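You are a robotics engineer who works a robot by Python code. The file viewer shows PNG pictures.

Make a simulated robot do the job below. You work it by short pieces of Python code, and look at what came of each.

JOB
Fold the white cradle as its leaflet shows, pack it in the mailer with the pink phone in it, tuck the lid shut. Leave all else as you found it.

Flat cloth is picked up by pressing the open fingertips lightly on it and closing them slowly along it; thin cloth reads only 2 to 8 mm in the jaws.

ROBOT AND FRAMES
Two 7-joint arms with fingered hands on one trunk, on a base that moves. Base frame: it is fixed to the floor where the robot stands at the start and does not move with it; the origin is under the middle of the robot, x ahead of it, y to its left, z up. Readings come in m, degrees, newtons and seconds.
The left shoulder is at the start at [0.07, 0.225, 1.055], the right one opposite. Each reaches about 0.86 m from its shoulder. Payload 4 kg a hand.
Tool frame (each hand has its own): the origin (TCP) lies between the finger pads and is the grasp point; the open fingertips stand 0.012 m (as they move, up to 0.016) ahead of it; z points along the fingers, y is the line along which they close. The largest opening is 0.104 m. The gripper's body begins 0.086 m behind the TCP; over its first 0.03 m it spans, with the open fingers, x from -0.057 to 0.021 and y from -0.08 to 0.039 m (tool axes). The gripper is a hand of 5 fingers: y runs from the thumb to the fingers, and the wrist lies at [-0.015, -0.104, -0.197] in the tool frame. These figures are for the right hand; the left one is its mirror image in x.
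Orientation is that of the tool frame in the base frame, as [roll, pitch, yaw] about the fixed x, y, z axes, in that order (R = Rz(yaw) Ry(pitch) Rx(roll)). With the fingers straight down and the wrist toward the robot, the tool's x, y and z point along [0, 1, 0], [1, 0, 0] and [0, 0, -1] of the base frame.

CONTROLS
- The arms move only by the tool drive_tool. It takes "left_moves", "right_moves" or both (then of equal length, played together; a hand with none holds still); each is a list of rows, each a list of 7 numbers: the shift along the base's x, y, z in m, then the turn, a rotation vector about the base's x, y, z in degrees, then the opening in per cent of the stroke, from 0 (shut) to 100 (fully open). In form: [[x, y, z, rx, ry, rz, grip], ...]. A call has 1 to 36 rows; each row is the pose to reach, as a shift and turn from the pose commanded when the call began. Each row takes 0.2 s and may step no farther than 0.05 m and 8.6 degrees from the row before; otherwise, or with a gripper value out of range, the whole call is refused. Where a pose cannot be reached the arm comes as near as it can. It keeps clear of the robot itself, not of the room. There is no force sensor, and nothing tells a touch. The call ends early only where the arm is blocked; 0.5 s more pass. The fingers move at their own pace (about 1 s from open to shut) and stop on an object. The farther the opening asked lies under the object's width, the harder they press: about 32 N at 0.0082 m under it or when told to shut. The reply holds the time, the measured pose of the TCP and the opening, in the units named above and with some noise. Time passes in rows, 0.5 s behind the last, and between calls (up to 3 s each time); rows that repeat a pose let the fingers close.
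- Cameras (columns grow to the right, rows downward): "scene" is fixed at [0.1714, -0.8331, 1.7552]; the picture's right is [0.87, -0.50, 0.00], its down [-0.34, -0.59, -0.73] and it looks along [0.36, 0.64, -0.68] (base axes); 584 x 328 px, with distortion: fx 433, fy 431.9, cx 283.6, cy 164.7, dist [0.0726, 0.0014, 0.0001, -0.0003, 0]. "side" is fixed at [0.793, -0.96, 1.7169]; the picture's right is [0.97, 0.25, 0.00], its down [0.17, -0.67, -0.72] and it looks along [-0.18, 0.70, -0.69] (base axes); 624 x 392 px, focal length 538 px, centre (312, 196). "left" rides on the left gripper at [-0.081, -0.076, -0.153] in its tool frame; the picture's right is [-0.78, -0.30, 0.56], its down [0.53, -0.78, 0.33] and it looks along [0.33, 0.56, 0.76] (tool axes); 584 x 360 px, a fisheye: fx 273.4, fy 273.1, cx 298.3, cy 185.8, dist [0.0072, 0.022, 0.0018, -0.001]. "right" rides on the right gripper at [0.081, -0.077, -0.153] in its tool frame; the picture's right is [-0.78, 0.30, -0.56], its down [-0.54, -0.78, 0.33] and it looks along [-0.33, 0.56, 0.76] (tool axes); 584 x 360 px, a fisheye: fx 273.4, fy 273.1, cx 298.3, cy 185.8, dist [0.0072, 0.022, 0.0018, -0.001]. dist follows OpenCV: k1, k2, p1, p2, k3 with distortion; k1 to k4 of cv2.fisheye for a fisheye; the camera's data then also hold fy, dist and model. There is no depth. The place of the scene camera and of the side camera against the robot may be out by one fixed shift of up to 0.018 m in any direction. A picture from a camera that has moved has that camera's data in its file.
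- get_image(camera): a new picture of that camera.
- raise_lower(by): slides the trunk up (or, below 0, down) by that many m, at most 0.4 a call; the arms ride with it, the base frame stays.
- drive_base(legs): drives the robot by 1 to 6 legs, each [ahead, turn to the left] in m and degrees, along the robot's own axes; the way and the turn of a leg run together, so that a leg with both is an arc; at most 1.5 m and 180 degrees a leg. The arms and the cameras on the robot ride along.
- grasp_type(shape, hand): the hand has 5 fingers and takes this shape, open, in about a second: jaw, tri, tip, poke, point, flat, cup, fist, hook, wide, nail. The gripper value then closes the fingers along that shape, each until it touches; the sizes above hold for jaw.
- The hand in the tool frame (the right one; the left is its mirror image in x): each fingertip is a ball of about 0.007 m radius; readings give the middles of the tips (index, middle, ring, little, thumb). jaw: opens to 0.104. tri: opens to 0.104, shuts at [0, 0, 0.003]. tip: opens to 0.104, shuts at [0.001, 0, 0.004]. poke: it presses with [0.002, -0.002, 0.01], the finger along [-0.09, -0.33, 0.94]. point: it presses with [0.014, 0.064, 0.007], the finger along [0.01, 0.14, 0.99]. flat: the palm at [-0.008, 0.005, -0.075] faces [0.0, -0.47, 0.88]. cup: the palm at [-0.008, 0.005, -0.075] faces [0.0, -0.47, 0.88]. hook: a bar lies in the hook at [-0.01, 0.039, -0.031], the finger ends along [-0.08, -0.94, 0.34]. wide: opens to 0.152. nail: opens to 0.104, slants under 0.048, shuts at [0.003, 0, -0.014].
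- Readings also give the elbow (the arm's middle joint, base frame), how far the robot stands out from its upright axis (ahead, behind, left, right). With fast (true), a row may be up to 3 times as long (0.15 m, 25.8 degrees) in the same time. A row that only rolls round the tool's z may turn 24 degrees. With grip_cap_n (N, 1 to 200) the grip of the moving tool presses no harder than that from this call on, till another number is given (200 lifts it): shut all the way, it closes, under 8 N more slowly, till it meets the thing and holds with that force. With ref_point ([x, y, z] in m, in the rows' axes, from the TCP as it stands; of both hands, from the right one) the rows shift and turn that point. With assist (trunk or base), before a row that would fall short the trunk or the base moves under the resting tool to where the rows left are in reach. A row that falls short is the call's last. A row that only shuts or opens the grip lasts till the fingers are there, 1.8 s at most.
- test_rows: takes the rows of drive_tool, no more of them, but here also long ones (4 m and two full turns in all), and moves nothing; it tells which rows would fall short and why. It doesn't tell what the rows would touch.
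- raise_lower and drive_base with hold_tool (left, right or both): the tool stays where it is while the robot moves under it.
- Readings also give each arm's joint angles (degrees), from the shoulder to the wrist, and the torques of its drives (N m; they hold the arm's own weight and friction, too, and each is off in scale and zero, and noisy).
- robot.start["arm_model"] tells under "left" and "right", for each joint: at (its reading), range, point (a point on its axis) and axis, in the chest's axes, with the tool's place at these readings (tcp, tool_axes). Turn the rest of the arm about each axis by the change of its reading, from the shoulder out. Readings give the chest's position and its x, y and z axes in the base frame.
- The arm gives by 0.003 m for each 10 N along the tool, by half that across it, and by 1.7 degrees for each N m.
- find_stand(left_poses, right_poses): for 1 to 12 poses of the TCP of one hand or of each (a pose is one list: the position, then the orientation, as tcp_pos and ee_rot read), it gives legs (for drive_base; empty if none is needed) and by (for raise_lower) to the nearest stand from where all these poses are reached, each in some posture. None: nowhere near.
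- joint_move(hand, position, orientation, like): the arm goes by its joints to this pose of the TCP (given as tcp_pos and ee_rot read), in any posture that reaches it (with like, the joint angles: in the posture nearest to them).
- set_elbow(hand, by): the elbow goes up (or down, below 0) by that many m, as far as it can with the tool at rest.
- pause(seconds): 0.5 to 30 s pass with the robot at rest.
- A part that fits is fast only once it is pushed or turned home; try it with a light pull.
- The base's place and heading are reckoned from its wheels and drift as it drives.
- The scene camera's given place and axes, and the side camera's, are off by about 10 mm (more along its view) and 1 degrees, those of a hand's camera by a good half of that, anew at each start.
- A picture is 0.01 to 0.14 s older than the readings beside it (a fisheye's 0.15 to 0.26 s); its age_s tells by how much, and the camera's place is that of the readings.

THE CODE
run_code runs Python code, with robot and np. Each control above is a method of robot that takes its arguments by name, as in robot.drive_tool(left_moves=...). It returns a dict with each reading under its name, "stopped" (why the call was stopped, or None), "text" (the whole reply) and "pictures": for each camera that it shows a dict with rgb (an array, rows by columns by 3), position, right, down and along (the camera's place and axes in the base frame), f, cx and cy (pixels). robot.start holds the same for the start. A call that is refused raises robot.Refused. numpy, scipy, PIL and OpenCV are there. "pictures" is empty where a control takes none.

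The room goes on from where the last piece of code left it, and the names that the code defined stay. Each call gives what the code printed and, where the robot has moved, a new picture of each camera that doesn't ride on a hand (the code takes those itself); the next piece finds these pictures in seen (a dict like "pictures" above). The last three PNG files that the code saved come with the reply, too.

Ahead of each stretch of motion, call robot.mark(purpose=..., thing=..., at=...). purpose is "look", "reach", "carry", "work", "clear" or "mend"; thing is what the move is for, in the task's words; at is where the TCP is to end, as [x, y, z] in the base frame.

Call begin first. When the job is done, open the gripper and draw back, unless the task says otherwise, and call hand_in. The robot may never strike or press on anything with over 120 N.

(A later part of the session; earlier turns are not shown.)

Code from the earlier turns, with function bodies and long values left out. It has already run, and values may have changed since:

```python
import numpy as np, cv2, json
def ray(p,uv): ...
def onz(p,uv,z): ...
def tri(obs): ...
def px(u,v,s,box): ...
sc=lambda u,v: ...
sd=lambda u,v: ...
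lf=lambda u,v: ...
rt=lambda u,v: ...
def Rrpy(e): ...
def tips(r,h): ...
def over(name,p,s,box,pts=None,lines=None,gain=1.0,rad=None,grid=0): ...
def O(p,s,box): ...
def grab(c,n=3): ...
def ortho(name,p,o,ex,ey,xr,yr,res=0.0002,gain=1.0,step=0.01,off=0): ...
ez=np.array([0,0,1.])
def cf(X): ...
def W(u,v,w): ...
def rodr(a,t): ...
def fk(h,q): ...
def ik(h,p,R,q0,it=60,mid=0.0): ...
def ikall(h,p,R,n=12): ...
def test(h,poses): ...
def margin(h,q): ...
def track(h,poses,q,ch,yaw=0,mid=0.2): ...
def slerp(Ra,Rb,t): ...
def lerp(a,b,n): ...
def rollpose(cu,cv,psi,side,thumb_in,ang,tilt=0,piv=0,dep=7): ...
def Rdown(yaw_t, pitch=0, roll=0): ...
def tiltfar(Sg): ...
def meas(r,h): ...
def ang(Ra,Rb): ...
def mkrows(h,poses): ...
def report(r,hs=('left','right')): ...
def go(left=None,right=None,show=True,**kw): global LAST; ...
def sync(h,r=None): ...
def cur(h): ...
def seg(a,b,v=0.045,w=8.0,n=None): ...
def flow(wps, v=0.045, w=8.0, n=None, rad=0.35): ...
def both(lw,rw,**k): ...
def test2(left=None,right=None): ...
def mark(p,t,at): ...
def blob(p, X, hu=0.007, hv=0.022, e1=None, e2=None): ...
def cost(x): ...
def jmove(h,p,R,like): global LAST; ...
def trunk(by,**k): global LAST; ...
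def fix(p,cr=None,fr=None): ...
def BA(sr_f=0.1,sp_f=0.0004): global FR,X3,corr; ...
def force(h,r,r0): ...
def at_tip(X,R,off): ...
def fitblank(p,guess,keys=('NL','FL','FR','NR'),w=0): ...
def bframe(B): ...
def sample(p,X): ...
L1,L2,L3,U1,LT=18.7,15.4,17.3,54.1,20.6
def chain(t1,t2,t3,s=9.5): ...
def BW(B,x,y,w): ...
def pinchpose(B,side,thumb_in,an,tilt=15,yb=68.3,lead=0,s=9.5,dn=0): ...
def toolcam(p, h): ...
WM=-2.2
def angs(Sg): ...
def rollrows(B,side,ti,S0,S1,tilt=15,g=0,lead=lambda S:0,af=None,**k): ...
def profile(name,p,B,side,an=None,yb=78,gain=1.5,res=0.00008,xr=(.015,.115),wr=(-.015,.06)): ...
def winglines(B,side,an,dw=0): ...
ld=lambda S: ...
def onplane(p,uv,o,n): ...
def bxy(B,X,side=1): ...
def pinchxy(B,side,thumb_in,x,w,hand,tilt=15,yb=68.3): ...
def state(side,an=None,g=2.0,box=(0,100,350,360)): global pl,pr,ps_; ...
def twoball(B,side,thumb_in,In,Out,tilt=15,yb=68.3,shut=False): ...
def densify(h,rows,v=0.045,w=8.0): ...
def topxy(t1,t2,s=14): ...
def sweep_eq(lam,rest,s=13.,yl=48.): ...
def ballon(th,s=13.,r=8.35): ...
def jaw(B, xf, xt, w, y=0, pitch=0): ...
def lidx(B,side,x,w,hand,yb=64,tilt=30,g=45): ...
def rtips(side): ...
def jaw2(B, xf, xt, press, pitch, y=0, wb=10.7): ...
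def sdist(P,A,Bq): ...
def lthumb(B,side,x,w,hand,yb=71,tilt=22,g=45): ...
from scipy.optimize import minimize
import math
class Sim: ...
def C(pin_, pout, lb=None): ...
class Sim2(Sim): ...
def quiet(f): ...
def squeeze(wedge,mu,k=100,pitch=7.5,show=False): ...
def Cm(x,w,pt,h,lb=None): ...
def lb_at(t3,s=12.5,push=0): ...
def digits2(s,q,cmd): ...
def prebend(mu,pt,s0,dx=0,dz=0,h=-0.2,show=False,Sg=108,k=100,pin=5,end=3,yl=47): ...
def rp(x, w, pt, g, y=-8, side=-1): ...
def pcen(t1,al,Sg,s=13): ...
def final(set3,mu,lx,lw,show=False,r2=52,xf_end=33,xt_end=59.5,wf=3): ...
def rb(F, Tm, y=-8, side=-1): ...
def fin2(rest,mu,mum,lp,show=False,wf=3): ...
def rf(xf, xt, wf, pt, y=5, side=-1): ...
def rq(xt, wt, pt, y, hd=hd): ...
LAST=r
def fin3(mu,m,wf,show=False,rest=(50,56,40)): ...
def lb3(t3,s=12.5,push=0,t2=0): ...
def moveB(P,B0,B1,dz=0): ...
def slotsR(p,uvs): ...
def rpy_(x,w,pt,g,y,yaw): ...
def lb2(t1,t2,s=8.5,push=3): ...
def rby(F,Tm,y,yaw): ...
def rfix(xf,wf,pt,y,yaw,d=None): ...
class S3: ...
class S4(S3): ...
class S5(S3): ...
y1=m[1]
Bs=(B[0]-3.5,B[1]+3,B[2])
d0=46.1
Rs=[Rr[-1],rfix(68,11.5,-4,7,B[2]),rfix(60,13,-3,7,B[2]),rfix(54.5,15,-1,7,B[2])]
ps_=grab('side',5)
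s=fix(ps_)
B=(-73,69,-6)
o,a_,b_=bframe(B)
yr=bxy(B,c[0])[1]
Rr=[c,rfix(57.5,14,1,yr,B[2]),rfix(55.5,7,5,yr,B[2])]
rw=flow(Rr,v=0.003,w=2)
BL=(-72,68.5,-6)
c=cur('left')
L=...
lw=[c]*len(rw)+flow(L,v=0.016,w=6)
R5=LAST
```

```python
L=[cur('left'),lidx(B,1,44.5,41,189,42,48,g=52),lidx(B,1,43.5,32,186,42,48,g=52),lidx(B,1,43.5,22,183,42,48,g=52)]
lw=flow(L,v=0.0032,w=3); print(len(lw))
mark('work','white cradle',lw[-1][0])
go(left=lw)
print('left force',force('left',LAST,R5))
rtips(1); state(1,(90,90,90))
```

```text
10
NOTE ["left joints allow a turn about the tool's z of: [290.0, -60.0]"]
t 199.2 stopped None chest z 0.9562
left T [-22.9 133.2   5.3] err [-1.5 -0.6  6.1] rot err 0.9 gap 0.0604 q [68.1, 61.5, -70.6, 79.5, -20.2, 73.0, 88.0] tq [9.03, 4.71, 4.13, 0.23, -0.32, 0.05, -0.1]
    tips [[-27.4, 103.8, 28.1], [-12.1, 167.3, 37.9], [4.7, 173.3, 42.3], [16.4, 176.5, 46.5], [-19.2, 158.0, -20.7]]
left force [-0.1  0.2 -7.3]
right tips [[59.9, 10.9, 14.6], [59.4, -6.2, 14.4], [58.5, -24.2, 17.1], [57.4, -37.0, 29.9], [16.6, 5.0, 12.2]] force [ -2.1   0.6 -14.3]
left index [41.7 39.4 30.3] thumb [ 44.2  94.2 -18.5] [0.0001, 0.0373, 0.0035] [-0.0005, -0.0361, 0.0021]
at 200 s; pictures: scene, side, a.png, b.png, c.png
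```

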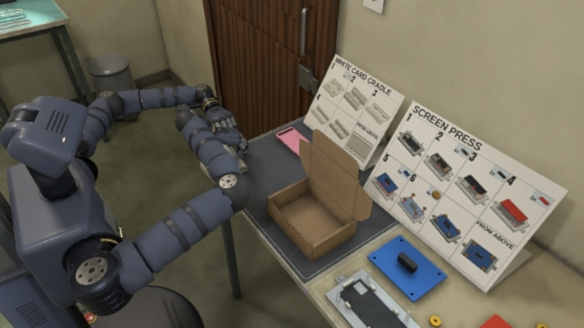

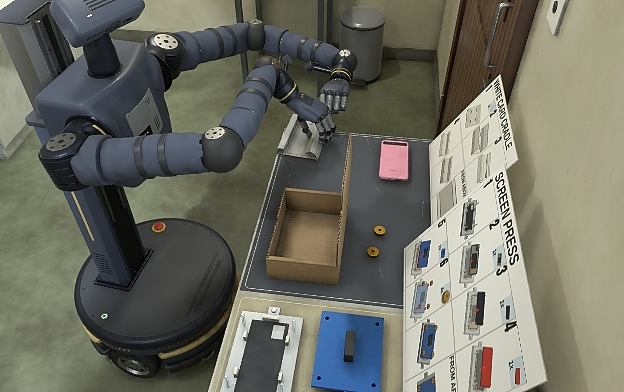

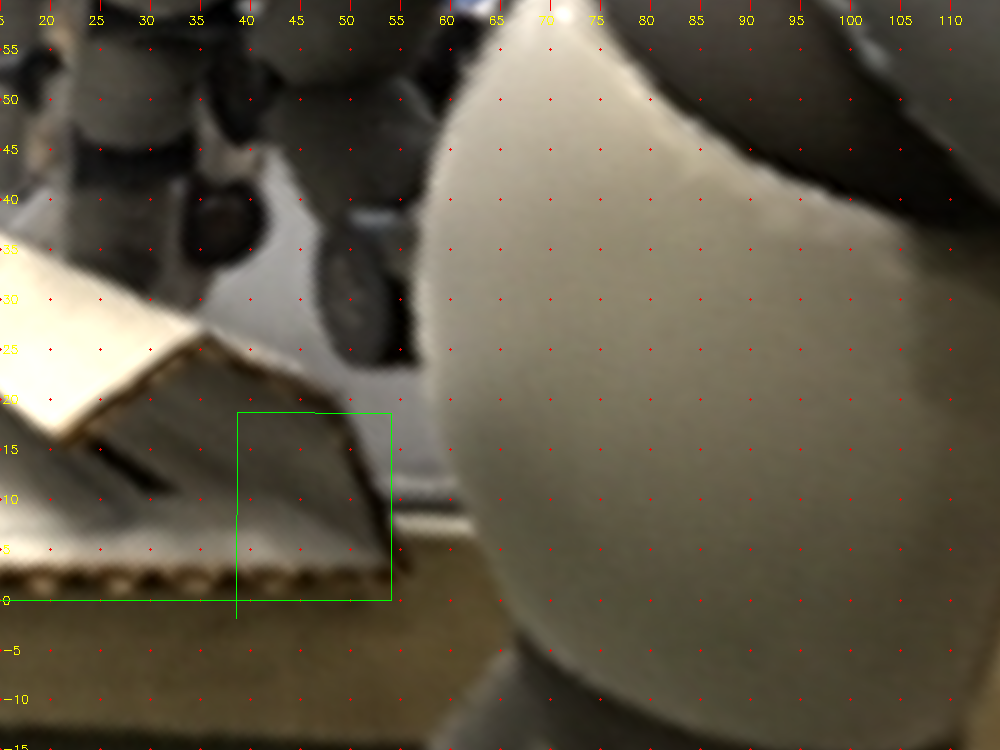

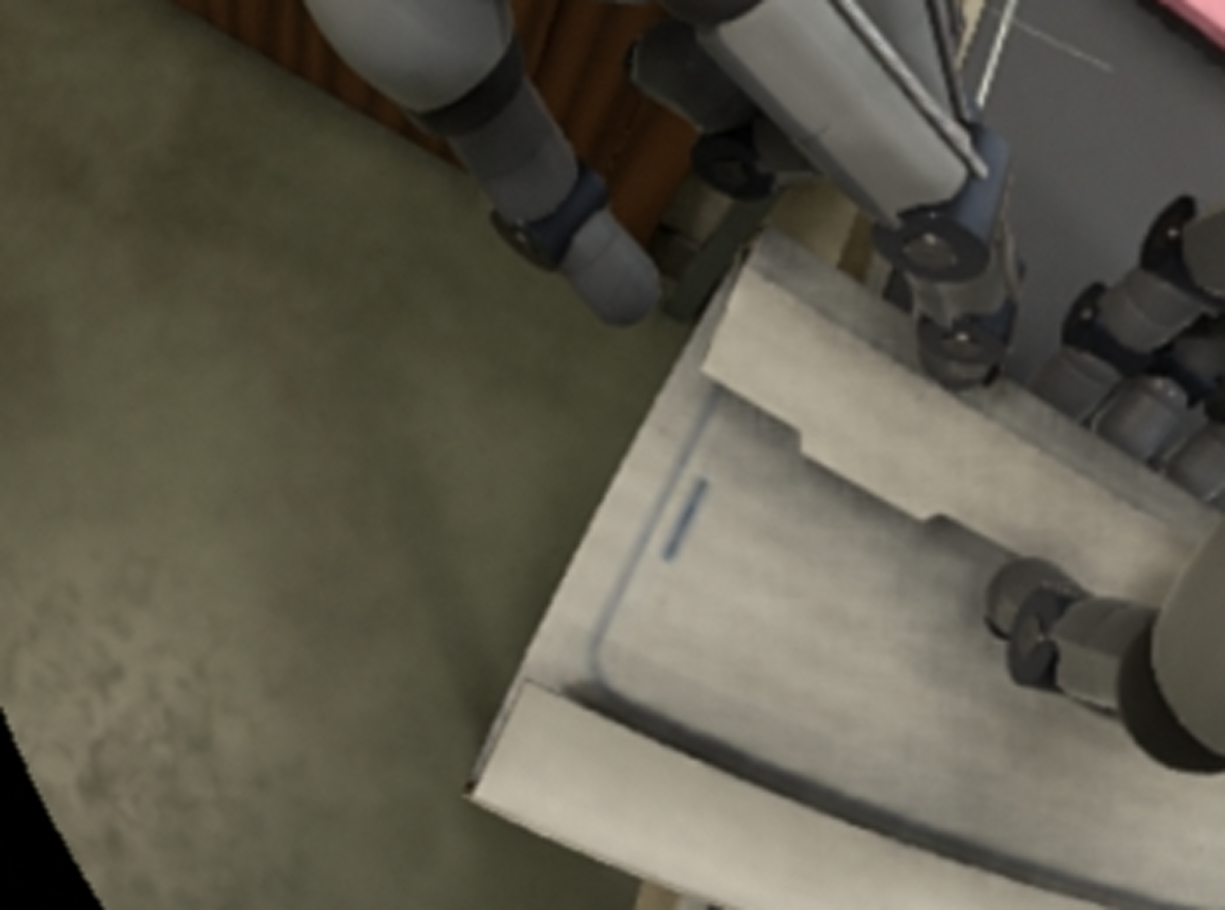

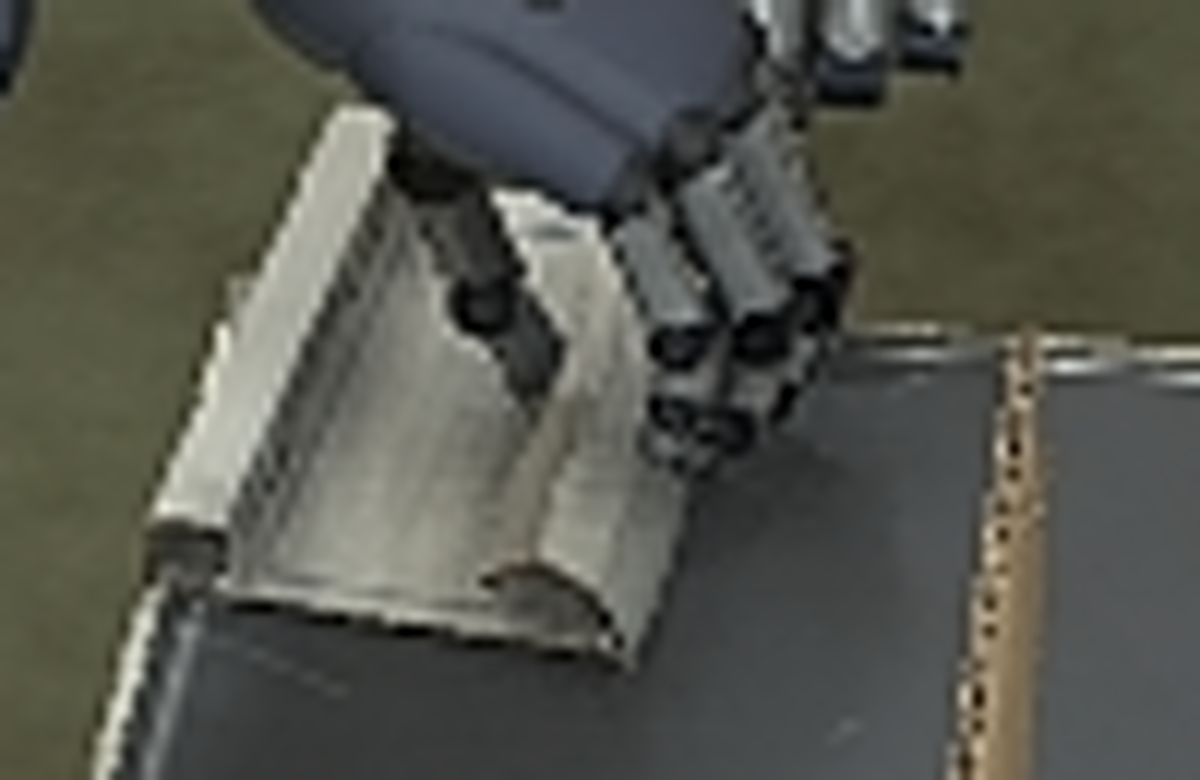

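```python
def mk(mu=1.0,M=(85,115,90)):
    s=S5(mu,160,kx=1.1,kz=1.2); s.mx=np.radians([115,59,118.]); s.rest=np.radians([54,27,60.]); s.q[:3]=np.radians([93,27,60])*10; s.env=lambda i,t:M[i]; s.tp=0; s.wt=11.5
    return s
H=[(44.5,41,189,16,60),(44,30,186,16,59),(43.5,20.5,183,16,58)]
for M in ((85,115,90),(95,130,90)):
  for nm,path in dict(a=[(46,14.5,203,16,58),(46,14.5,203,24,60),(46,14.5,203,29,61),(46,14.5,203,33,61)],b=[(44,18,195,22,59),(44,16,200,27,60),(44,16,200,31,61),(44,16,200,35,61)]).items():
    s=mk(M=M); o=s.go(H+path); print(M,nm); print('   '+'\n   '.join(o[1:]))
```

```text
(85, 115, 90) a
   (43.5, 20.5, 183, 16, 58) th [108.  44.  55.] tab [17. 17.] s -8.6 FL [-1. 11.] T 1 F 0
   (46, 14.5, 203, 16, 58) th [104.  53.  49.] tab [18. 15.] s -7.8 FL [-5. 17.] T 3 F 3
   (46, 14.5, 203, 24, 60) th [96. 53. 63.] tab [23. 16.] s -7.6 FL [ 0. 18.] T 8 F 3
   (46, 14.5, 203, 29, 61) th [91. 52. 78.] tab [27. 15.] s -6.9 FL [ 3. 19.] T 13 F 4
   (46, 14.5, 203, 33, 61) th [110.  66.  49.] tab [19.  4.] s -10.8 FL [-5. 12.] T 19 F 0
(85, 115, 90) b
   (43.5, 20.5, 183, 16, 58) th [108.  44.  55.] tab [17. 17.] s -8.6 FL [-1. 11.] T 1 F 0
   (44, 18, 195, 22, 59) th [100.  48.  62.] tab [21. 17.] s -7.7 FL [ 0. 15.] T 7 F 3
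   (44, 16, 200, 27, 60) th [94. 51. 74.] tab [25. 15.] s -7.0 FL [ 2. 18.] T 12 F 4
   (44, 16, 200, 31, 61) th [96. 55. 75.] tab [25. 12.] s -7.2 FL [ 2. 17.] T 19 F 0
   (44, 16, 200, 35, 61) th [107.  73.  48.] tab [20.  3.] s -10.6 FL [-3. 11.] T 19 F 0
(95, 130, 90) a
   (43.5, 20.5, 183, 16, 58) th [108.  44.  56.] tab [18. 16.] s -8.4 FL [-1. 11.] T 1 F 0
   (46, 14.5, 203, 16, 58) th [108.  63.  62.] tab [21.  5.] s -8.6 FL [-7. 14.] T 0 F 0
   (46, 14.5, 203, 24, 60) th [99. 74. 73.] tab [28.  3.] s -8.3 FL [-3. 14.] T 3 F 0
   (46, 14.5, 203, 29, 61) th [93. 78. 83.] tab [32.  3.] s -7.3 FL [-1. 15.] T 6 F 2
   (46, 14.5, 203, 33, 61) th [90. 79. 92.] tab [36.  3.] s -6.4 FL [ 0. 15.] T 10 F 4
(95, 130, 90) b
   (43.5, 20.5, 183, 16, 58) th [108.  44.  56.] tab [18. 16.] s -8.4 FL [-1. 11.] T 1 F 0
   (44, 18, 195, 22, 59) th [100.  48.  63.] tab [21. 17.] s -7.5 FL [ 0. 15.] T 7 F 3
   (44, 16, 200, 27, 60) th [94. 50. 75.] tab [25. 15.] s -6.8 FL [ 2. 18.] T 12 F 4
   (44, 16, 200, 31, 61) th [92. 50. 84.] tab [28. 14.] s -6.5 FL [ 4. 18.] T 17 F 3
   (44, 16, 200, 35, 61) th [106.  72.  51.] tab [21.  4.] s -10.2 FL [-3. 11.] T 19 F 0
at 200 s; pictures: none, as the robot has not moved
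```

```python
pr=grab('right',4); p=fix(pr); T=tips(LAST,'right')
im=over('a.png',p,9,(215,205,345,305),pts=[T[4],T[0],T[1]],rad=0.007,gain=1.2)
for nm,uv in [('tab root 28',(940/3.5,100+516/3.5)),('tab tip 30',(925/3.5,100+522/3.5)),('tab tip 55',(802/3.5,100+450/3.5)),('end 74',(703/3.5,100+372/3.5))]:
    print(nm,[bxy(B,onplane(p,np.array(uv)-0.5,BW(B,0,0,WM+w),ez)).tolist() for w in (8,12,16)])
print([bxy(B,onplane(p,np.array([u/3.5,100+v/3.5])-0.5,BW(B,0,0,WM+1.35),ez)).tolist() for u,v in [(704,481),(668,557)]])
```

```text
tab root 28 [[24.2, 24.0, 8.0], [22.3, 25.7, 12.0], [20.3, 27.5, 16.0]]
tab tip 30 [[21.8, 26.4, 8.0], [19.9, 28.0, 12.0], [18.0, 29.7, 16.0]]
tab tip 55 [[22.1, 51.9, 8.0], [20.2, 52.8, 12.0], [18.3, 53.8, 16.0]]
end 74 [[25.0, 72.8, 8.0], [23.0, 73.2, 12.0], [21.0, 73.6, 16.0]]
[[11.0, 63.5, 1.3], [-3.6, 63.5, 1.3]]
at 200 s; pictures: a.png
```

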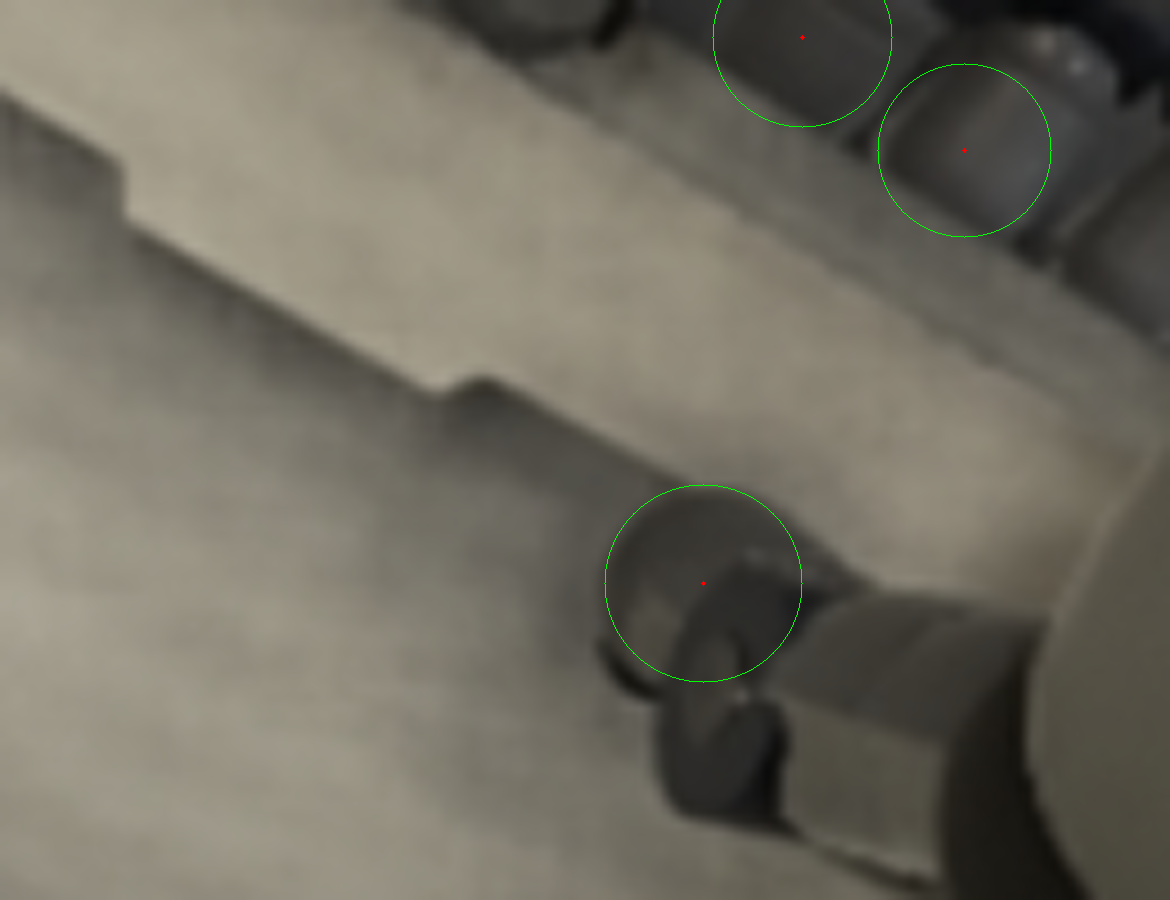

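```python
BL=B; BR=(-69.3,67.5,-6); B=BR; o,a_,b_=bframe(B)
c=cur('right'); yr=bxy(B,c[0])[1]; print(yr,bxy(B,c[0]+c[1]@np.array([0,d0/2000,.0032])),bxy(B,c[0]+c[1]@np.array([0,-d0/2000,.0032])))
Rr=[c,rb((5,4),(57.5,7.5),yr,1)]
L=[cur('left'),lidx(BL,1,46.5,19,192,42,48,g=52),lidx(BL,1,46.5,15,202,42,48,g=52)]
lw=flow(L,v=0.002,w=4); rw=flow(Rr,n=3); print(len(lw),len(rw))
mark('work','white cradle',lw[-1][0])
go(left=lw,right=rw)
print('left force',force('left',LAST,R5))
rtips(1); B=BL; state(1,(90,90,90)); B=BR
```

```text
6.2 [51.7  6.2  7. ] [5.7 6.2 3. ]
7 3
NOTE ["left joints allow a turn about the tool's z of: [270.0, -70.0]", "right joints allow a turn about the tool's z of: [40.0, -140.0]"]
t 201.5 stopped None chest z 0.9567
left T [-11.8 131.9   3.8] err [-0.  -0.9 10.2] rot err 1.2 gap 0.0567 q [64.2, 63.7, -67.5, 83.3, -19.6, 67.9, 69.0] tq [4.71, 6.78, 0.96, 0.28, -2.36, 0.16, -0.16]
    tips [[-21.7, 104.0, 24.6], [-12.1, 167.4, 36.6], [2.3, 173.9, 45.9], [12.0, 177.6, 53.5], [-0.2, 154.2, -20.6]]
right T [-37.   69.7  12.4] err [ 0.8 -0.7  5.7] rot err 0.2 gap 0.0359 q [97.4, -7.1, -89.0, 84.6, 56.5, -91.5, 90.7] tq [11.37, 1.12, 4.11, 1.22, 0.28, 0.14, -0.13]
    tips [[-11.9, 72.9, 10.2], [-13.9, 56.7, 10.3], [-13.6, 38.5, 13.2], [-18.3, 26.0, 25.8], [-57.5, 70.9, 8.7]]
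left force [ -0.2   2.  -16.4]
right tips [[56.5, 11.4, 12.4], [56.3, -4.9, 12.5], [58.4, -23.0, 15.4], [55.0, -36.0, 28.0], [11.4, 4.7, 10.9]] force [  1.    0.1 -11.4]
left index [47.4 40.2 26.8] thumb [ 63.5  92.3 -18.4] [0.0011, 0.036, 0.0037] [-0.0004, -0.0349, 0.0031]
at 202 s; pictures: scene, side, a.png, b.png, c.png
```

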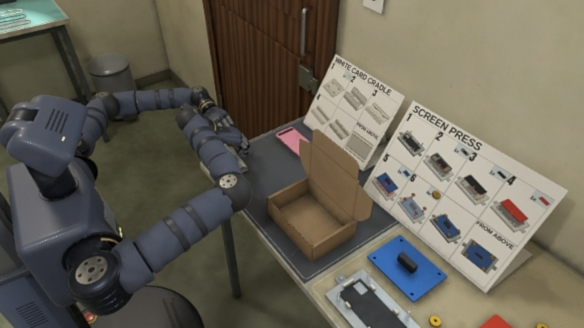

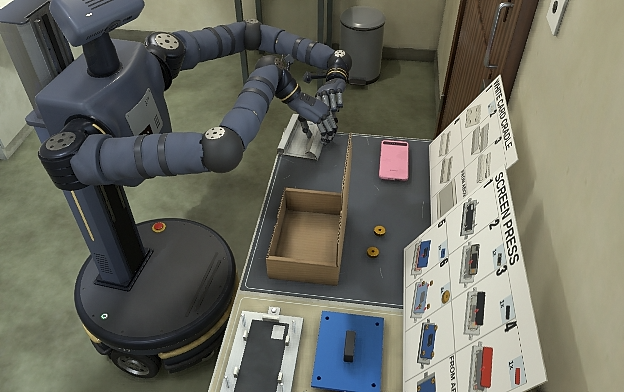

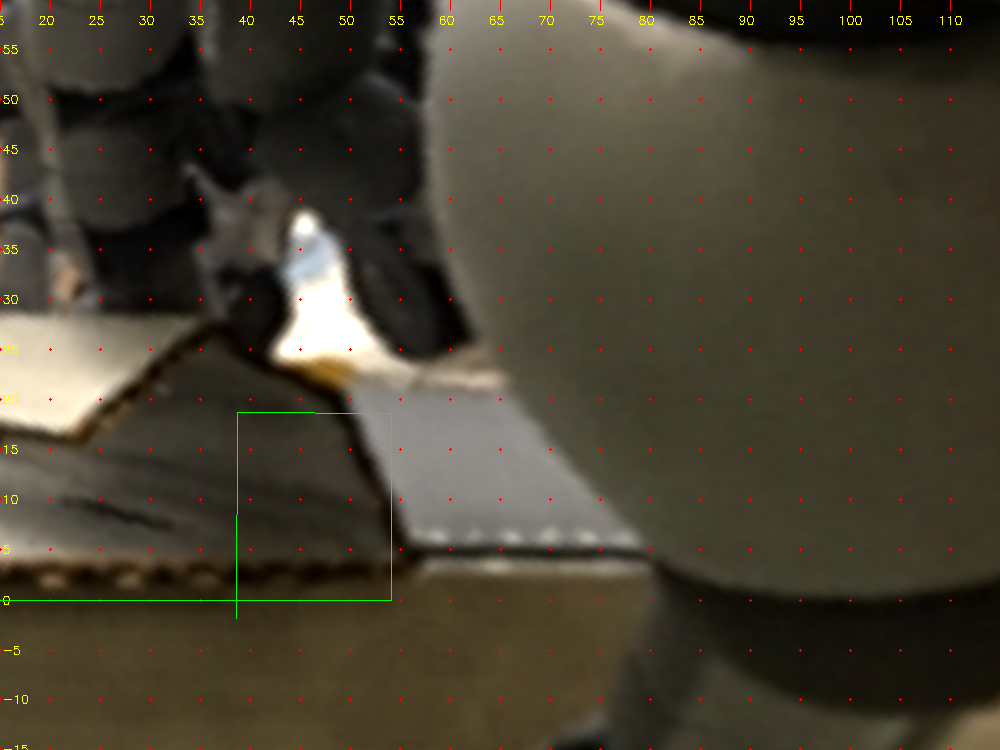

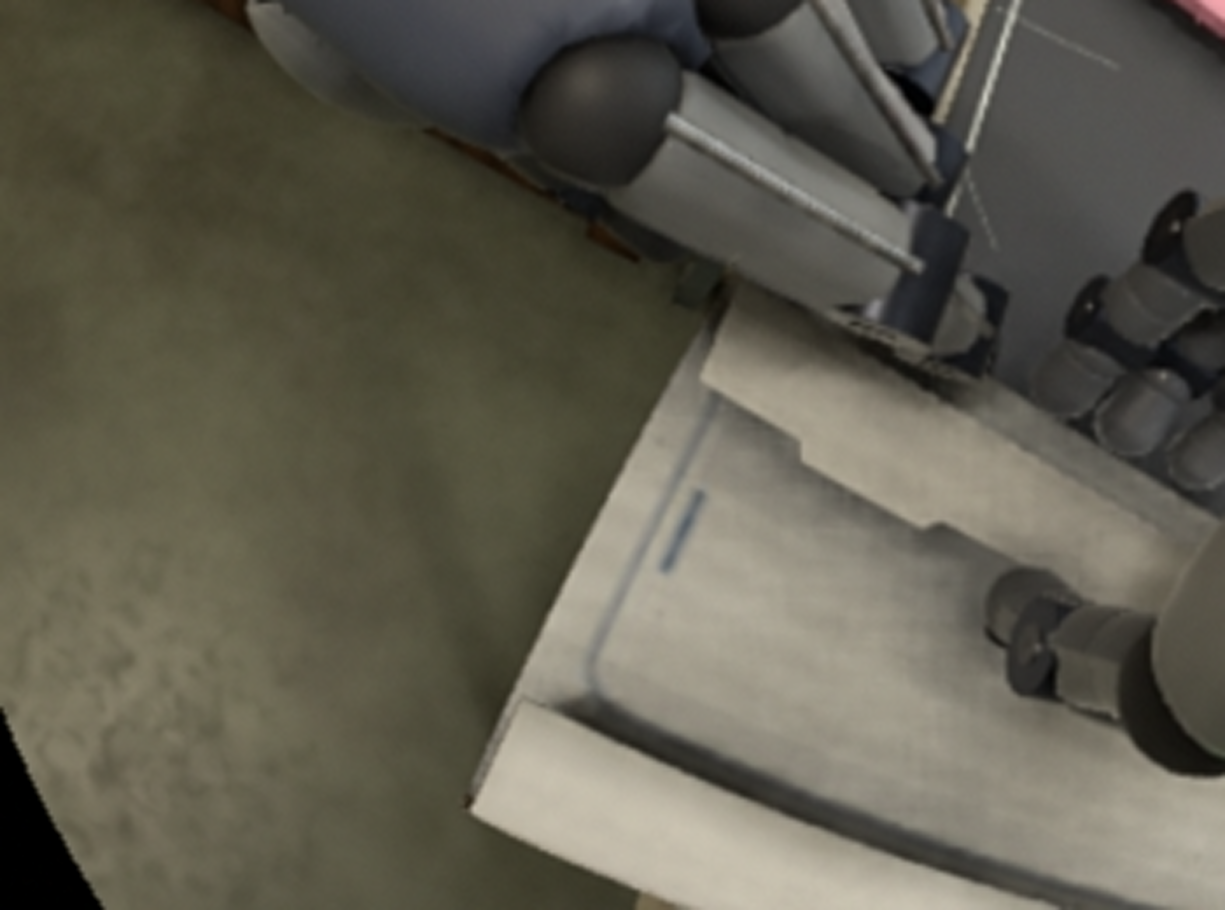

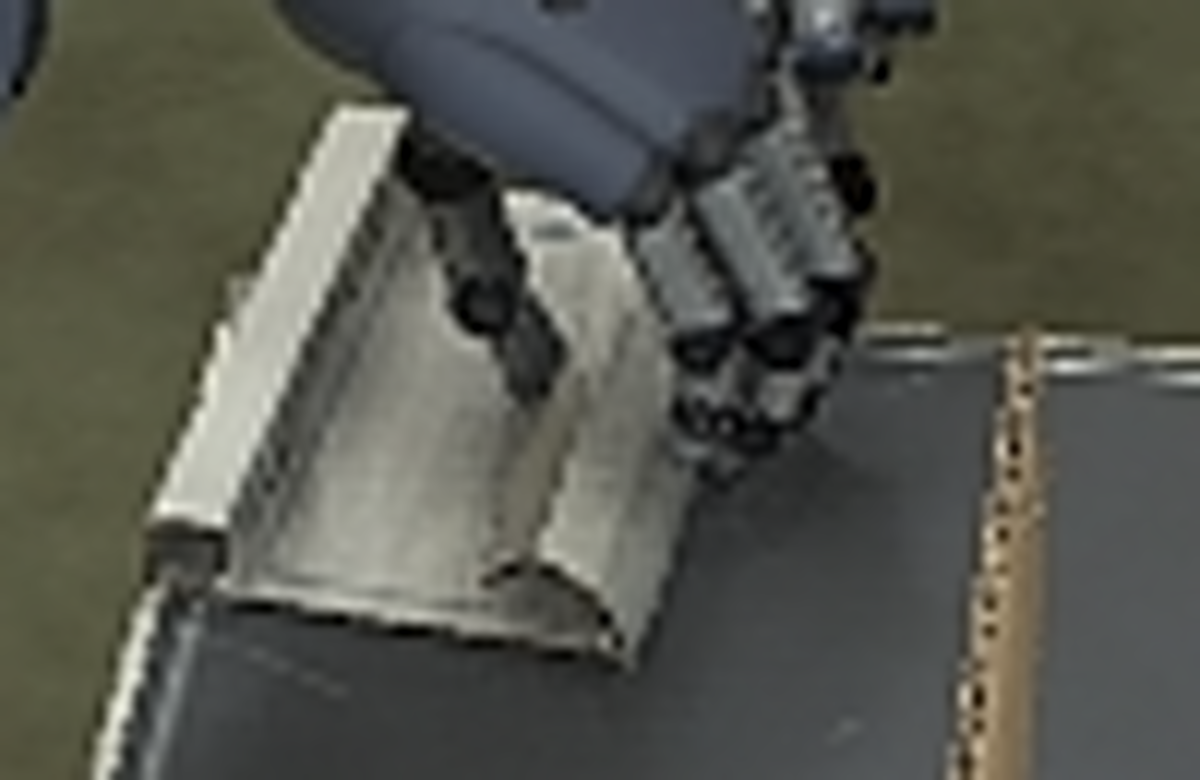

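```python
c=cur('right')
Rr=[c,rb((7,5),(60,8),yr,1)]
L=[cur('left'),lidx(BL,1,47,30,196,42,48,g=52),lidx(BL,1,46,43,190,42,48,g=52),lidx(BL,1,41.5,45,187,42,48,g=52)]
lw=flow(L,v=0.007,w=5); rw=flow(Rr,n=4); print(len(lw),len(rw))
mark('mend','white cradle',lw[-1][0])
go(left=lw,right=rw)
R5=LAST
rtips(1); B=BL; state(1,(93,27,60)); B=BR
```

```text
6 4
NOTE ["left joints allow a turn about the tool's z of: [290.0, -60.0]", "right joints allow a turn about the tool's z of: [40.0, -140.0]"]
t 203.9 stopped None chest z 0.9577
left T [-21.8 135.   23.3] err [0.1 1.1 1. ] rot err 0.2 gap 0.054 q [69.8, 63.0, -70.3, 82.0, -20.9, 71.4, 86.9] tq [12.57, 4.74, 7.2, 0.91, 1.27, 0.08, 0.02]
    tips [[-27.1, 107.6, 43.2], [-13.6, 168.9, 56.8], [2.7, 175.0, 62.5], [14.1, 178.3, 67.6], [-15.1, 159.2, -2.7]]
right T [-34.3  70.1  13.3] err [ 1.2 -0.1  5.8] rot err 0.3 gap 0.036 q [97.3, -7.0, -88.5, 83.9, 57.2, -91.4, 89.9] tq [11.73, 0.43, 3.68, 1.55, 0.26, 0.25, -0.05]
    tips [[-9.2, 73.3, 10.7], [-11.1, 57.1, 10.8], [-10.9, 38.9, 13.7], [-15.4, 26.3, 26.3], [-55.3, 70.6, 9.9]]
right tips [[59.1, 12.1, 12.9], [58.9, -4.2, 13.0], [61.1, -22.4, 15.9], [57.9, -35.3, 28.5], [13.6, 4.5, 12.1]] force [  1.2   0.9 -11.9]
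left index [41.6 43.2 45.4] thumb [48.1 95.8 -0.5] [0.0001, 0.0341, 0.0037] [0.0008, -0.036, 0.003]
at 204 s; pictures: scene, side, a.png, b.png, c.png
```

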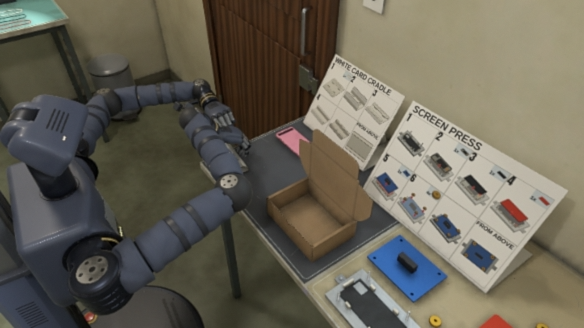

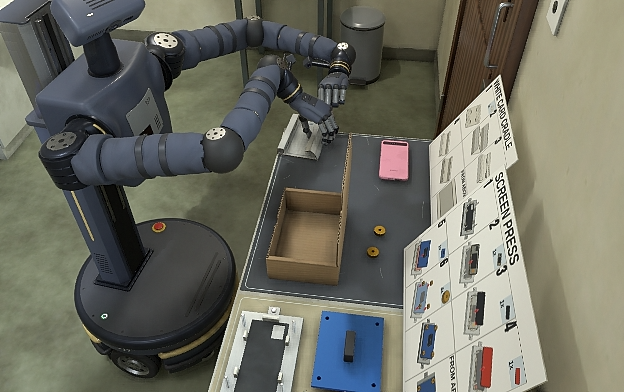

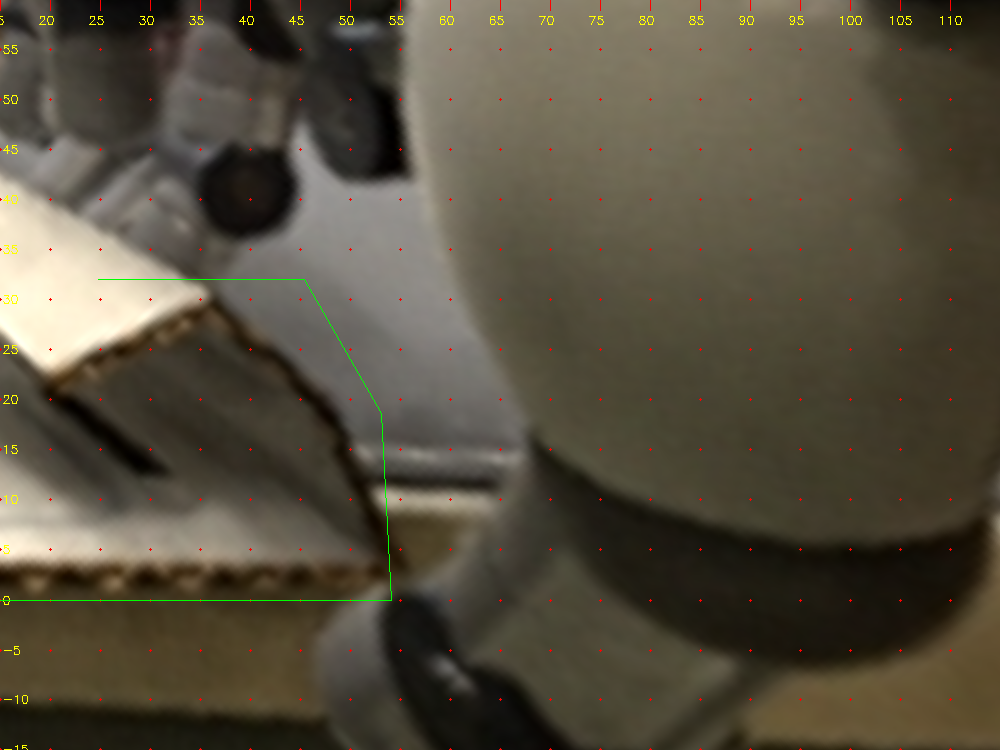

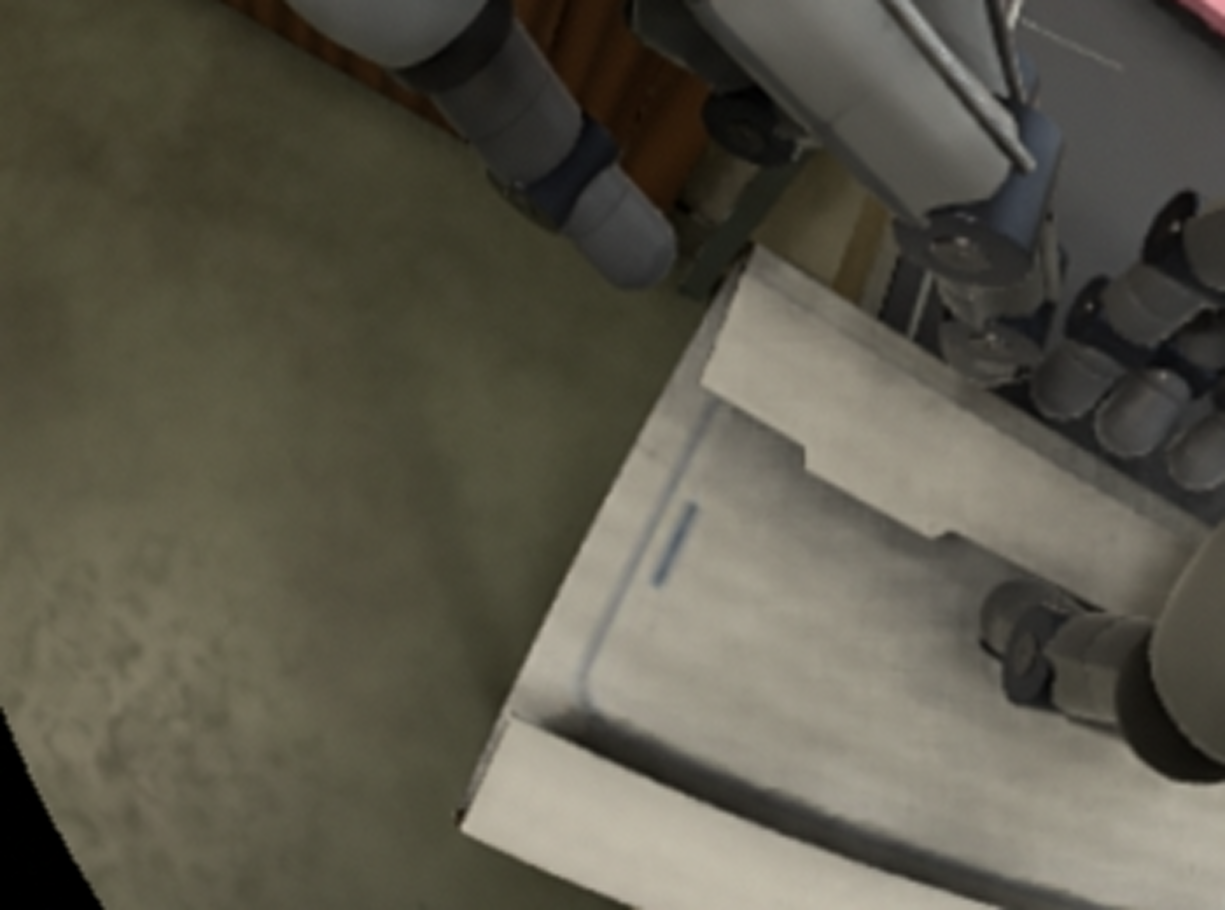

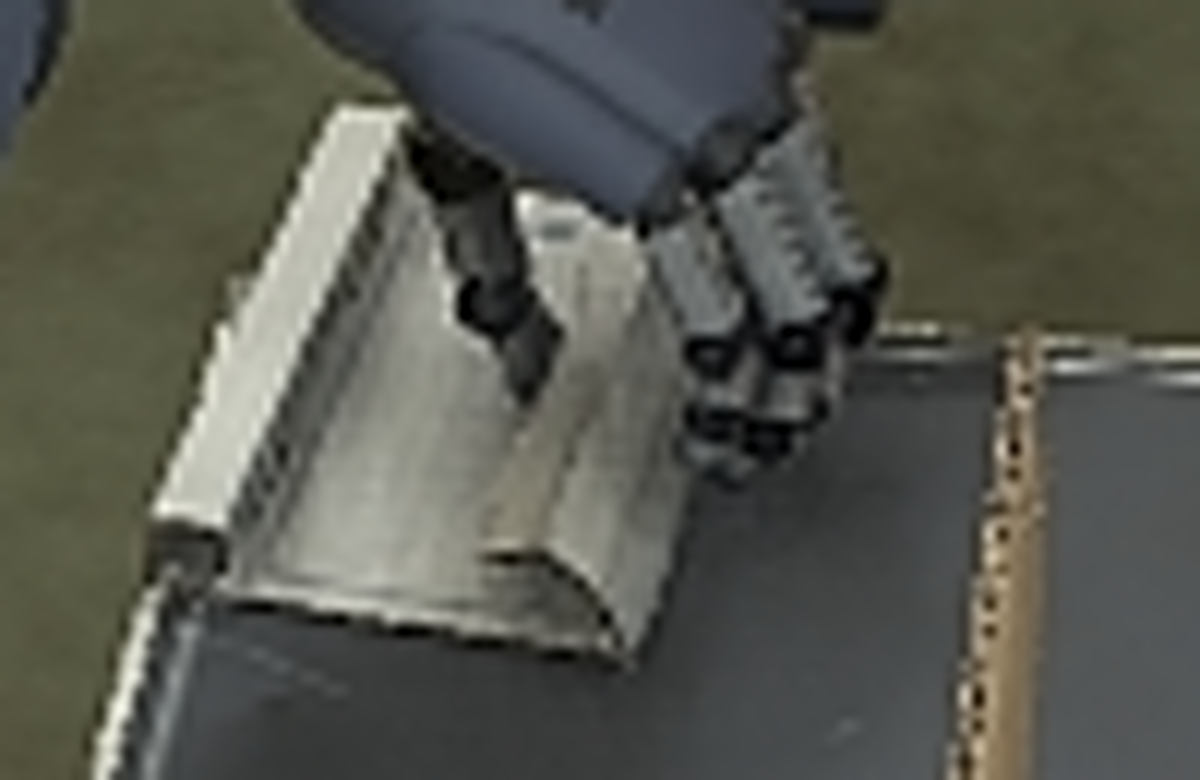

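```python
class S6(S5):
    def __init__(s,mu=0.65,Mf=(85,115,90),Mr=(50,60,60),yl=(12,32,45),th=(111,27,68),**k):
        S5.__init__(s,mu,160,kx=1.1,kz=1.2); s.q[:3]=np.radians(th)*10; s.rest=np.radians(np.array(th,float)); s.Mf=np.array(Mf,float); s.Mr=np.array(Mr,float); s.kk=s.Mf/np.radians(yl); s.wt=11; s.wf=13; s.kf=2.; s.kt=2.
    def con(s,q,c):
        r=S3.con(s,q,c); P,a=s.pts(q); A=P[2]; d=np.array([math.cos(a[2]),math.sin(a[2])]); Ed=A+(L3-1.2)*d
        C_=np.array([s.thumb,s.wt]); t=(C_-A)@d; tt=min(max(t,0),L3-1.2); r['T0']=(8.35-np.linalg.norm(C_-A-d*tt),t+7*a[2] if t<L3-1.2 else 0.)
        u=np.array([-.5,.866]); h=(Ed-C_)@u; r['T1']=((8.35-(Ed-C_)@np.array([.866,.5])) if h>0.5 else -9,h); r['T2']=(-9,0)
        if h>0.5: r['T0']=(-9,0)
        return r
    def step(s,c,hand):
        q0=s.q.copy(); c0=s.prev; K={'L':4,'F':s.kf,'tab':30,'T0':s.kt,'T1':s.kt,'T2':s.kt}; dh=math.radians(hand-s.hand)*6
        N={k:K[k]*max(v[0],0) for k,v in c0.items()}; yp=s.Mf/s.kk; yn=s.Mr/s.kk
        def E(q):
            e=0.5*s.kx*q[3]**2+0.5*s.kz*q[4]**2+0.3*((q-q0)**2).sum()
            for i in range(3):
                d=q[i]/10-s.rest[i]
                e+=s.Mf[i]*(d-.5*yp[i]) if d>yp[i] else (s.Mr[i]*(-d-.5*yn[i]) if d<-yn[i] else 0.5*s.kk[i]*d*d)
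            for k,(p,t) in s.con(q,c).items():
                if p>0: e+=0.5*K[k]*p*p
                if k=='L' and N.get(k,0)>0: e+=s.mu*N[k]*math.sqrt((t-c0[k][1]-dh)**2+0.001)
                if k in('tab','T0','T1') and N.get(k,0)>0 and p>-5: e+=0.6*N[k]*math.sqrt((t-c0[k][1])**2+0.001)
            return e
        s.q=minimize(E,q0,method='BFGS',options=dict(maxiter=60,gtol=0.02)).x
        th=s.q[:3]/10; s.rest=np.clip(s.rest,th-yp,th+yn); s.prev=s.con(s.q,c); s.hand=hand; s.c=c
for nm,path in dict(a=[(30,37,187,8,62),(31,28,187,8,62),(33,19,187,8,62),(35,18,187,18,62),(38,17,187,26,61),(41,17,187,32,60),(42,17,187,36,59)],
                    b=[(32,37,187,8,62),(33,28,187,8,62),(35,19,187,8,62),(37,18,187,18,62),(40,17,187,26,61),(42,17,187,32,60),(43,17,187,36,59)]).items():
    for mu in (0.6,0.9):
        s=S6(mu); o=s.go(path); print(nm,mu); print('   '+'\n   '.join(o))
```

```text
a 0.6
   (31, 28, 187, 8, 62) th [113.  35.  70.] tab [18. 14.] s 0.8 FL [-2.  3.] T 0 F 0
   (33, 19, 187, 8, 62) th [115.  50.  68.] tab [20.  5.] s -0.9 FL [-7.  7.] T 0 F 0
   (35, 18, 187, 18, 62) th [113.  56.  74.] tab [23.  3.] s -1.7 FL [-8.  8.] T 1 F 0
   (38, 17, 187, 26, 61) th [99. 72. 80.] tab [30.  3.] s -2.4 FL [-7.  9.] T 4 F 0
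   (41, 17, 187, 32, 60) th [89. 80. 87.] tab [35.  3.] s -2.6 FL [-7. 10.] T 8 F 5
   (42, 17, 187, 36, 59) th [87. 84. 98.] tab [40.  2.] s -3.6 FL [-7.  9.] T 9 F 8
a 0.9
   (31, 28, 187, 8, 62) th [113.  35.  70.] tab [18. 14.] s 0.8 FL [-2.  3.] T 0 F 0
   (33, 19, 187, 8, 62) th [115.  50.  68.] tab [20.  5.] s -1.0 FL [-7.  7.] T 0 F 0
   (35, 18, 187, 18, 62) th [113.  56.  74.] tab [23.  3.] s -1.8 FL [-8.  8.] T 1 F 0
   (38, 17, 187, 26, 61) th [99. 71. 80.] tab [30.  3.] s -2.5 FL [-7.  9.] T 4 F 0
   (41, 17, 187, 32, 60) th [90. 80. 87.] tab [35.  3.] s -2.8 FL [-6. 10.] T 8 F 5
   (42, 17, 187, 36, 59) th [87. 84. 98.] tab [40.  2.] s -3.7 FL [-7.  9.] T 9 F 8
b 0.6
   (33, 28, 187, 8, 62) th [113.  36.  68.] tab [18. 13.] s -1.6 FL [-3.  4.] T 0 F 0
   (35, 19, 187, 8, 62) th [117.  53.  68.] tab [20.  3.] s -3.8 FL [-7.  7.] T 0 F 0
   (37, 18, 187, 18, 62) th [117.  51.  75.] tab [22.  3.] s -6.6 FL [-3.  9.] T 2 F 0
   (40, 17, 187, 26, 61) th [111.  55.  89.] tab [27.  3.] s -6.0 FL [-2. 11.] T 10 F 0
   (42, 17, 187, 32, 60) th [104.  63.  96.] tab [32.  2.] s -5.2 FL [-1. 11.] T 14 F 0
   (43, 17, 187, 36, 59) th [116.  49.  86.] tab [25.  3.] s -6.8 FL [-2.  9.] T 1 F 0
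b 0.9
   (33, 28, 187, 8, 62) th [113.  36.  68.] tab [18. 13.] s -1.5 FL [-3.  4.] T 0 F 0
   (35, 19, 187, 8, 62) th [116.  53.  68.] tab [20.  4.] s -3.4 FL [-7.  8.] T 0 F 0
   (37, 18, 187, 18, 62) th [113.  57.  71.] tab [22.  3.] s -4.0 FL [-8.  9.] T 1 F 0
   (40, 17, 187, 26, 61) th [99. 72. 77.] tab [29.  3.] s -4.4 FL [-6. 11.] T 5 F 0
   (42, 17, 187, 32, 60) th [91. 80. 84.] tab [33.  2.] s -4.7 FL [-5. 11.] T 10 F 4
   (43, 17, 187, 36, 59) th [88. 82. 90.] tab [36.  2.] s -4.9 FL [-5. 12.] T 13 F 8
at 204 s; pictures: none, as the robot has not moved
```

```python
for nm,path in dict(c=[(30,37,187,13.6,61),(31,27,187,13.6,61),(33,21,187,21,61),(37,18,187,27,61),(40,17,187,32,60),(41,16,187,36,59)],
                    d=[(30,37,187,5,62),(29,28,187,5,62),(28,20,187,5,62),(29,18,187,15,62),(34,17,187,24,61),(38,17,187,31,60),(40,16,187,36,59)],
                    e=[(29,37,187,13.6,61),(30,29,187,19,61),(33,22,187,25,61),(37,17,187,30,61),(40,16,187,34,60),(41,16,187,38,59)]).items():
    for mu in (0.6,0.9):
        s=S6(mu); o=s.go(path); print(nm,mu); print('   '+'\n   '.join(o))
```

```text
c 0.6
   (31, 27, 187, 13.6, 61) th [113.  36.  69.] tab [18. 13.] s 0.6 FL [-3.  4.] T 0 F 0
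   (33, 21, 187, 21, 61) th [111.  53.  85.] tab [26.  4.] s -2.5 FL [-5.  6.] T 2 F 0
   (37, 18, 187, 27, 61) th [100.  69.  88.] tab [31.  3.] s -2.8 FL [-6.  9.] T 4 F 0
   (40, 17, 187, 32, 60) th [91. 78. 90.] tab [35.  3.] s -2.7 FL [-6. 10.] T 7 F 5
   (41, 16, 187, 36, 59) th [ 88.  83. 100.] tab [40.  2.] s -3.3 FL [-7. 10.] T 10 F 8
c 0.9
   (31, 27, 187, 13.6, 61) th [113.  36.  69.] tab [18. 13.] s 0.6 FL [-3.  4.] T 0 F 0
   (33, 21, 187, 21, 61) th [111.  53.  85.] tab [26.  4.] s -2.7 FL [-5.  6.] T 2 F 0
   (37, 18, 187, 27, 61) th [100.  68.  88.] tab [31.  3.] s -3.0 FL [-6.  9.] T 4 F 0
   (40, 17, 187, 32, 60) th [91. 78. 90.] tab [35.  3.] s -3.0 FL [-6. 10.] T 8 F 4
   (41, 16, 187, 36, 59) th [ 89.  83. 100.] tab [40.  2.] s -3.7 FL [-6. 10.] T 10 F 7
d 0.6
   (29, 28, 187, 5, 62) th [114.  34.  70.] tab [18. 13.] s 1.5 FL [-2.  3.] T 0 F 0
   (28, 20, 187, 5, 62) th [119.  45.  69.] tab [19.  5.] s 0.3 FL [-4.  5.] T 0 F 0
   (29, 18, 187, 15, 62) th [118.  49.  71.] tab [20.  4.] s 0.6 FL [-5.  6.] T 0 F 0
   (34, 17, 187, 24, 61) th [107.  60.  87.] tab [28.  3.] s 0.1 FL [-7.  7.] T 4 F 0
   (38, 17, 187, 31, 60) th [93. 74. 98.] tab [37.  3.] s 1.7 FL [-7.  5.] T 4 F 4
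   (40, 16, 187, 36, 59) th [ 88.  78. 111.] tab [42.  3.] s 3.3 FL [-7.  3.] T 6 F 8
d 0.9
   (29, 28, 187, 5, 62) th [114.  34.  70.] tab [18. 13.] s 1.4 FL [-2.  3.] T 0 F 0
   (28, 20, 187, 5, 62) th [119.  45.  68.] tab [18.  5.] s 0.1 FL [-4.  5.] T 0 F 0
   (29, 18, 187, 15, 62) th [119.  50.  70.] tab [20.  3.] s -0.0 FL [-5.  6.] T 0 F 0
   (34, 17, 187, 24, 61) th [107.  60.  85.] tab [28.  3.] s -1.1 FL [-6.  8.] T 5 F 0
   (38, 17, 187, 31, 60) th [93. 76. 89.] tab [34.  3.] s -1.2 FL [-6.  8.] T 7 F 4
   (40, 16, 187, 36, 59) th [ 88.  83. 100.] tab [40.  2.] s -1.9 FL [-7.  8.] T 9 F 8
e 0.6
   (30, 29, 187, 19, 61) th [109.  31.  73.] tab [20. 17.] s 3.2 FL [-1.  4.] T 2 F 0
   (33, 22, 187, 25, 61) th [100.  37.  87.] tab [26. 16.] s 6.1 FL [-2.  9.] T 5 F 0
   (37, 17, 187, 30, 61) th [ 92.  42. 108.] tab [34. 12.] s 10.0 FL [-5.  8.] T 3 F 2
   (40, 16, 187, 34, 60) th [ 93.  39. 132.] tab [41. 11.] s 11.6 FL [-6.  4.] T 1 F 4
   (41, 16, 187, 38, 59) th [ 94.  32. 145.] tab [44. 12.] s 13.1 FL [-5.  2.] T 2 F 5
e 0.9
   (30, 29, 187, 19, 61) th [109.  31.  73.] tab [20. 17.] s 2.7 FL [-0.  4.] T 3 F 0
   (33, 22, 187, 25, 61) th [101.  39.  83.] tab [24. 15.] s 3.2 FL [-1. 11.] T 7 F 0
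   (37, 17, 187, 30, 61) th [92. 45. 92.] tab [30. 15.] s 4.8 FL [-2. 15.] T 8 F 2
   (40, 16, 187, 34, 60) th [ 89.  41. 108.] tab [34. 14.] s 7.2 FL [-4. 14.] T 7 F 6
   (41, 16, 187, 38, 59) th [ 91.  32. 139.] tab [43. 12.] s 11.8 FL [-5.  6.] T 4 F 6
at 204 s; pictures: none, as the robot has not moved
```

```python
c=cur('right')
Rr=[c,rb((0,6.5),(61,9.5),yr,1)]
L=[cur('left'),lidx(BL,1,32,40,187,42,48,g=52),lidx(BL,1,31.5,30,187,42,48,g=52),lidx(BL,1,31.5,21.5,187,42,48,g=52)]
lw=flow(L[:2],v=0.006)[:-1]+flow(L[1:],v=0.003,w=5); rw=flow(Rr,n=3); print(len(lw),len(rw))
mark('work','white cradle',lw[-1][0])
go(left=lw,right=rw)
print('left force',force('left',LAST,R5))
rtips(1); B=BL; state(1,(118,47,69)); B=BR
```

```text
10 3
NOTE ["left joints allow a turn about the tool's z of: [270.0, -60.0]", "right joints allow a turn about the tool's z of: [40.0, -140.0]"]
t 206.4 stopped None chest z 0.9572
left T [-32.4 136.5   1.1] err [-0.5  1.5  2.3] rot err 0.8 gap 0.0588 q [66.5, 64.2, -70.2, 83.7, -19.8, 70.5, 83.4] tq [8.39, 4.82, 4.18, -0.13, -0.55, -0.55, -0.06]
    tips [[-38.2, 107.1, 23.1], [-24.0, 170.7, 34.2], [-7.7, 176.8, 39.9], [3.7, 180.1, 44.9], [-25.5, 160.3, -25.1]]
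right T [-37.4  72.3  14.6] err [1.  1.8 5.6] rot err 0.3 gap 0.0481 q [97.4, -7.5, -88.3, 83.5, 57.6, -92.0, 90.1] tq [11.79, 1.09, 3.74, 1.59, 0.29, -0.56, -0.33]
    tips [[-6.5, 75.1, 12.6], [-8.4, 57.8, 11.9], [-10.9, 41.3, 15.2], [-9.1, 26.3, 28.6], [-70.0, 76.9, 9.2]]
left force [ 2.4 -0.6 -8.9]
right tips [[61.6, 14.1, 14.8], [61.6, -3.3, 14.1], [60.8, -20.0, 17.4], [64.1, -34.7, 30.8], [-1.7, 9.3, 11.4]] force [ -0.9  -3.  -10.2]
left index [30.6 41.5 25.3] thumb [ 37.7  95.8 -22.9] [0.0003, 0.037, 0.0039] [0.0008, -0.036, 0.003]
at 207 s; pictures: scene, side, a.png, b.png, c.png
```

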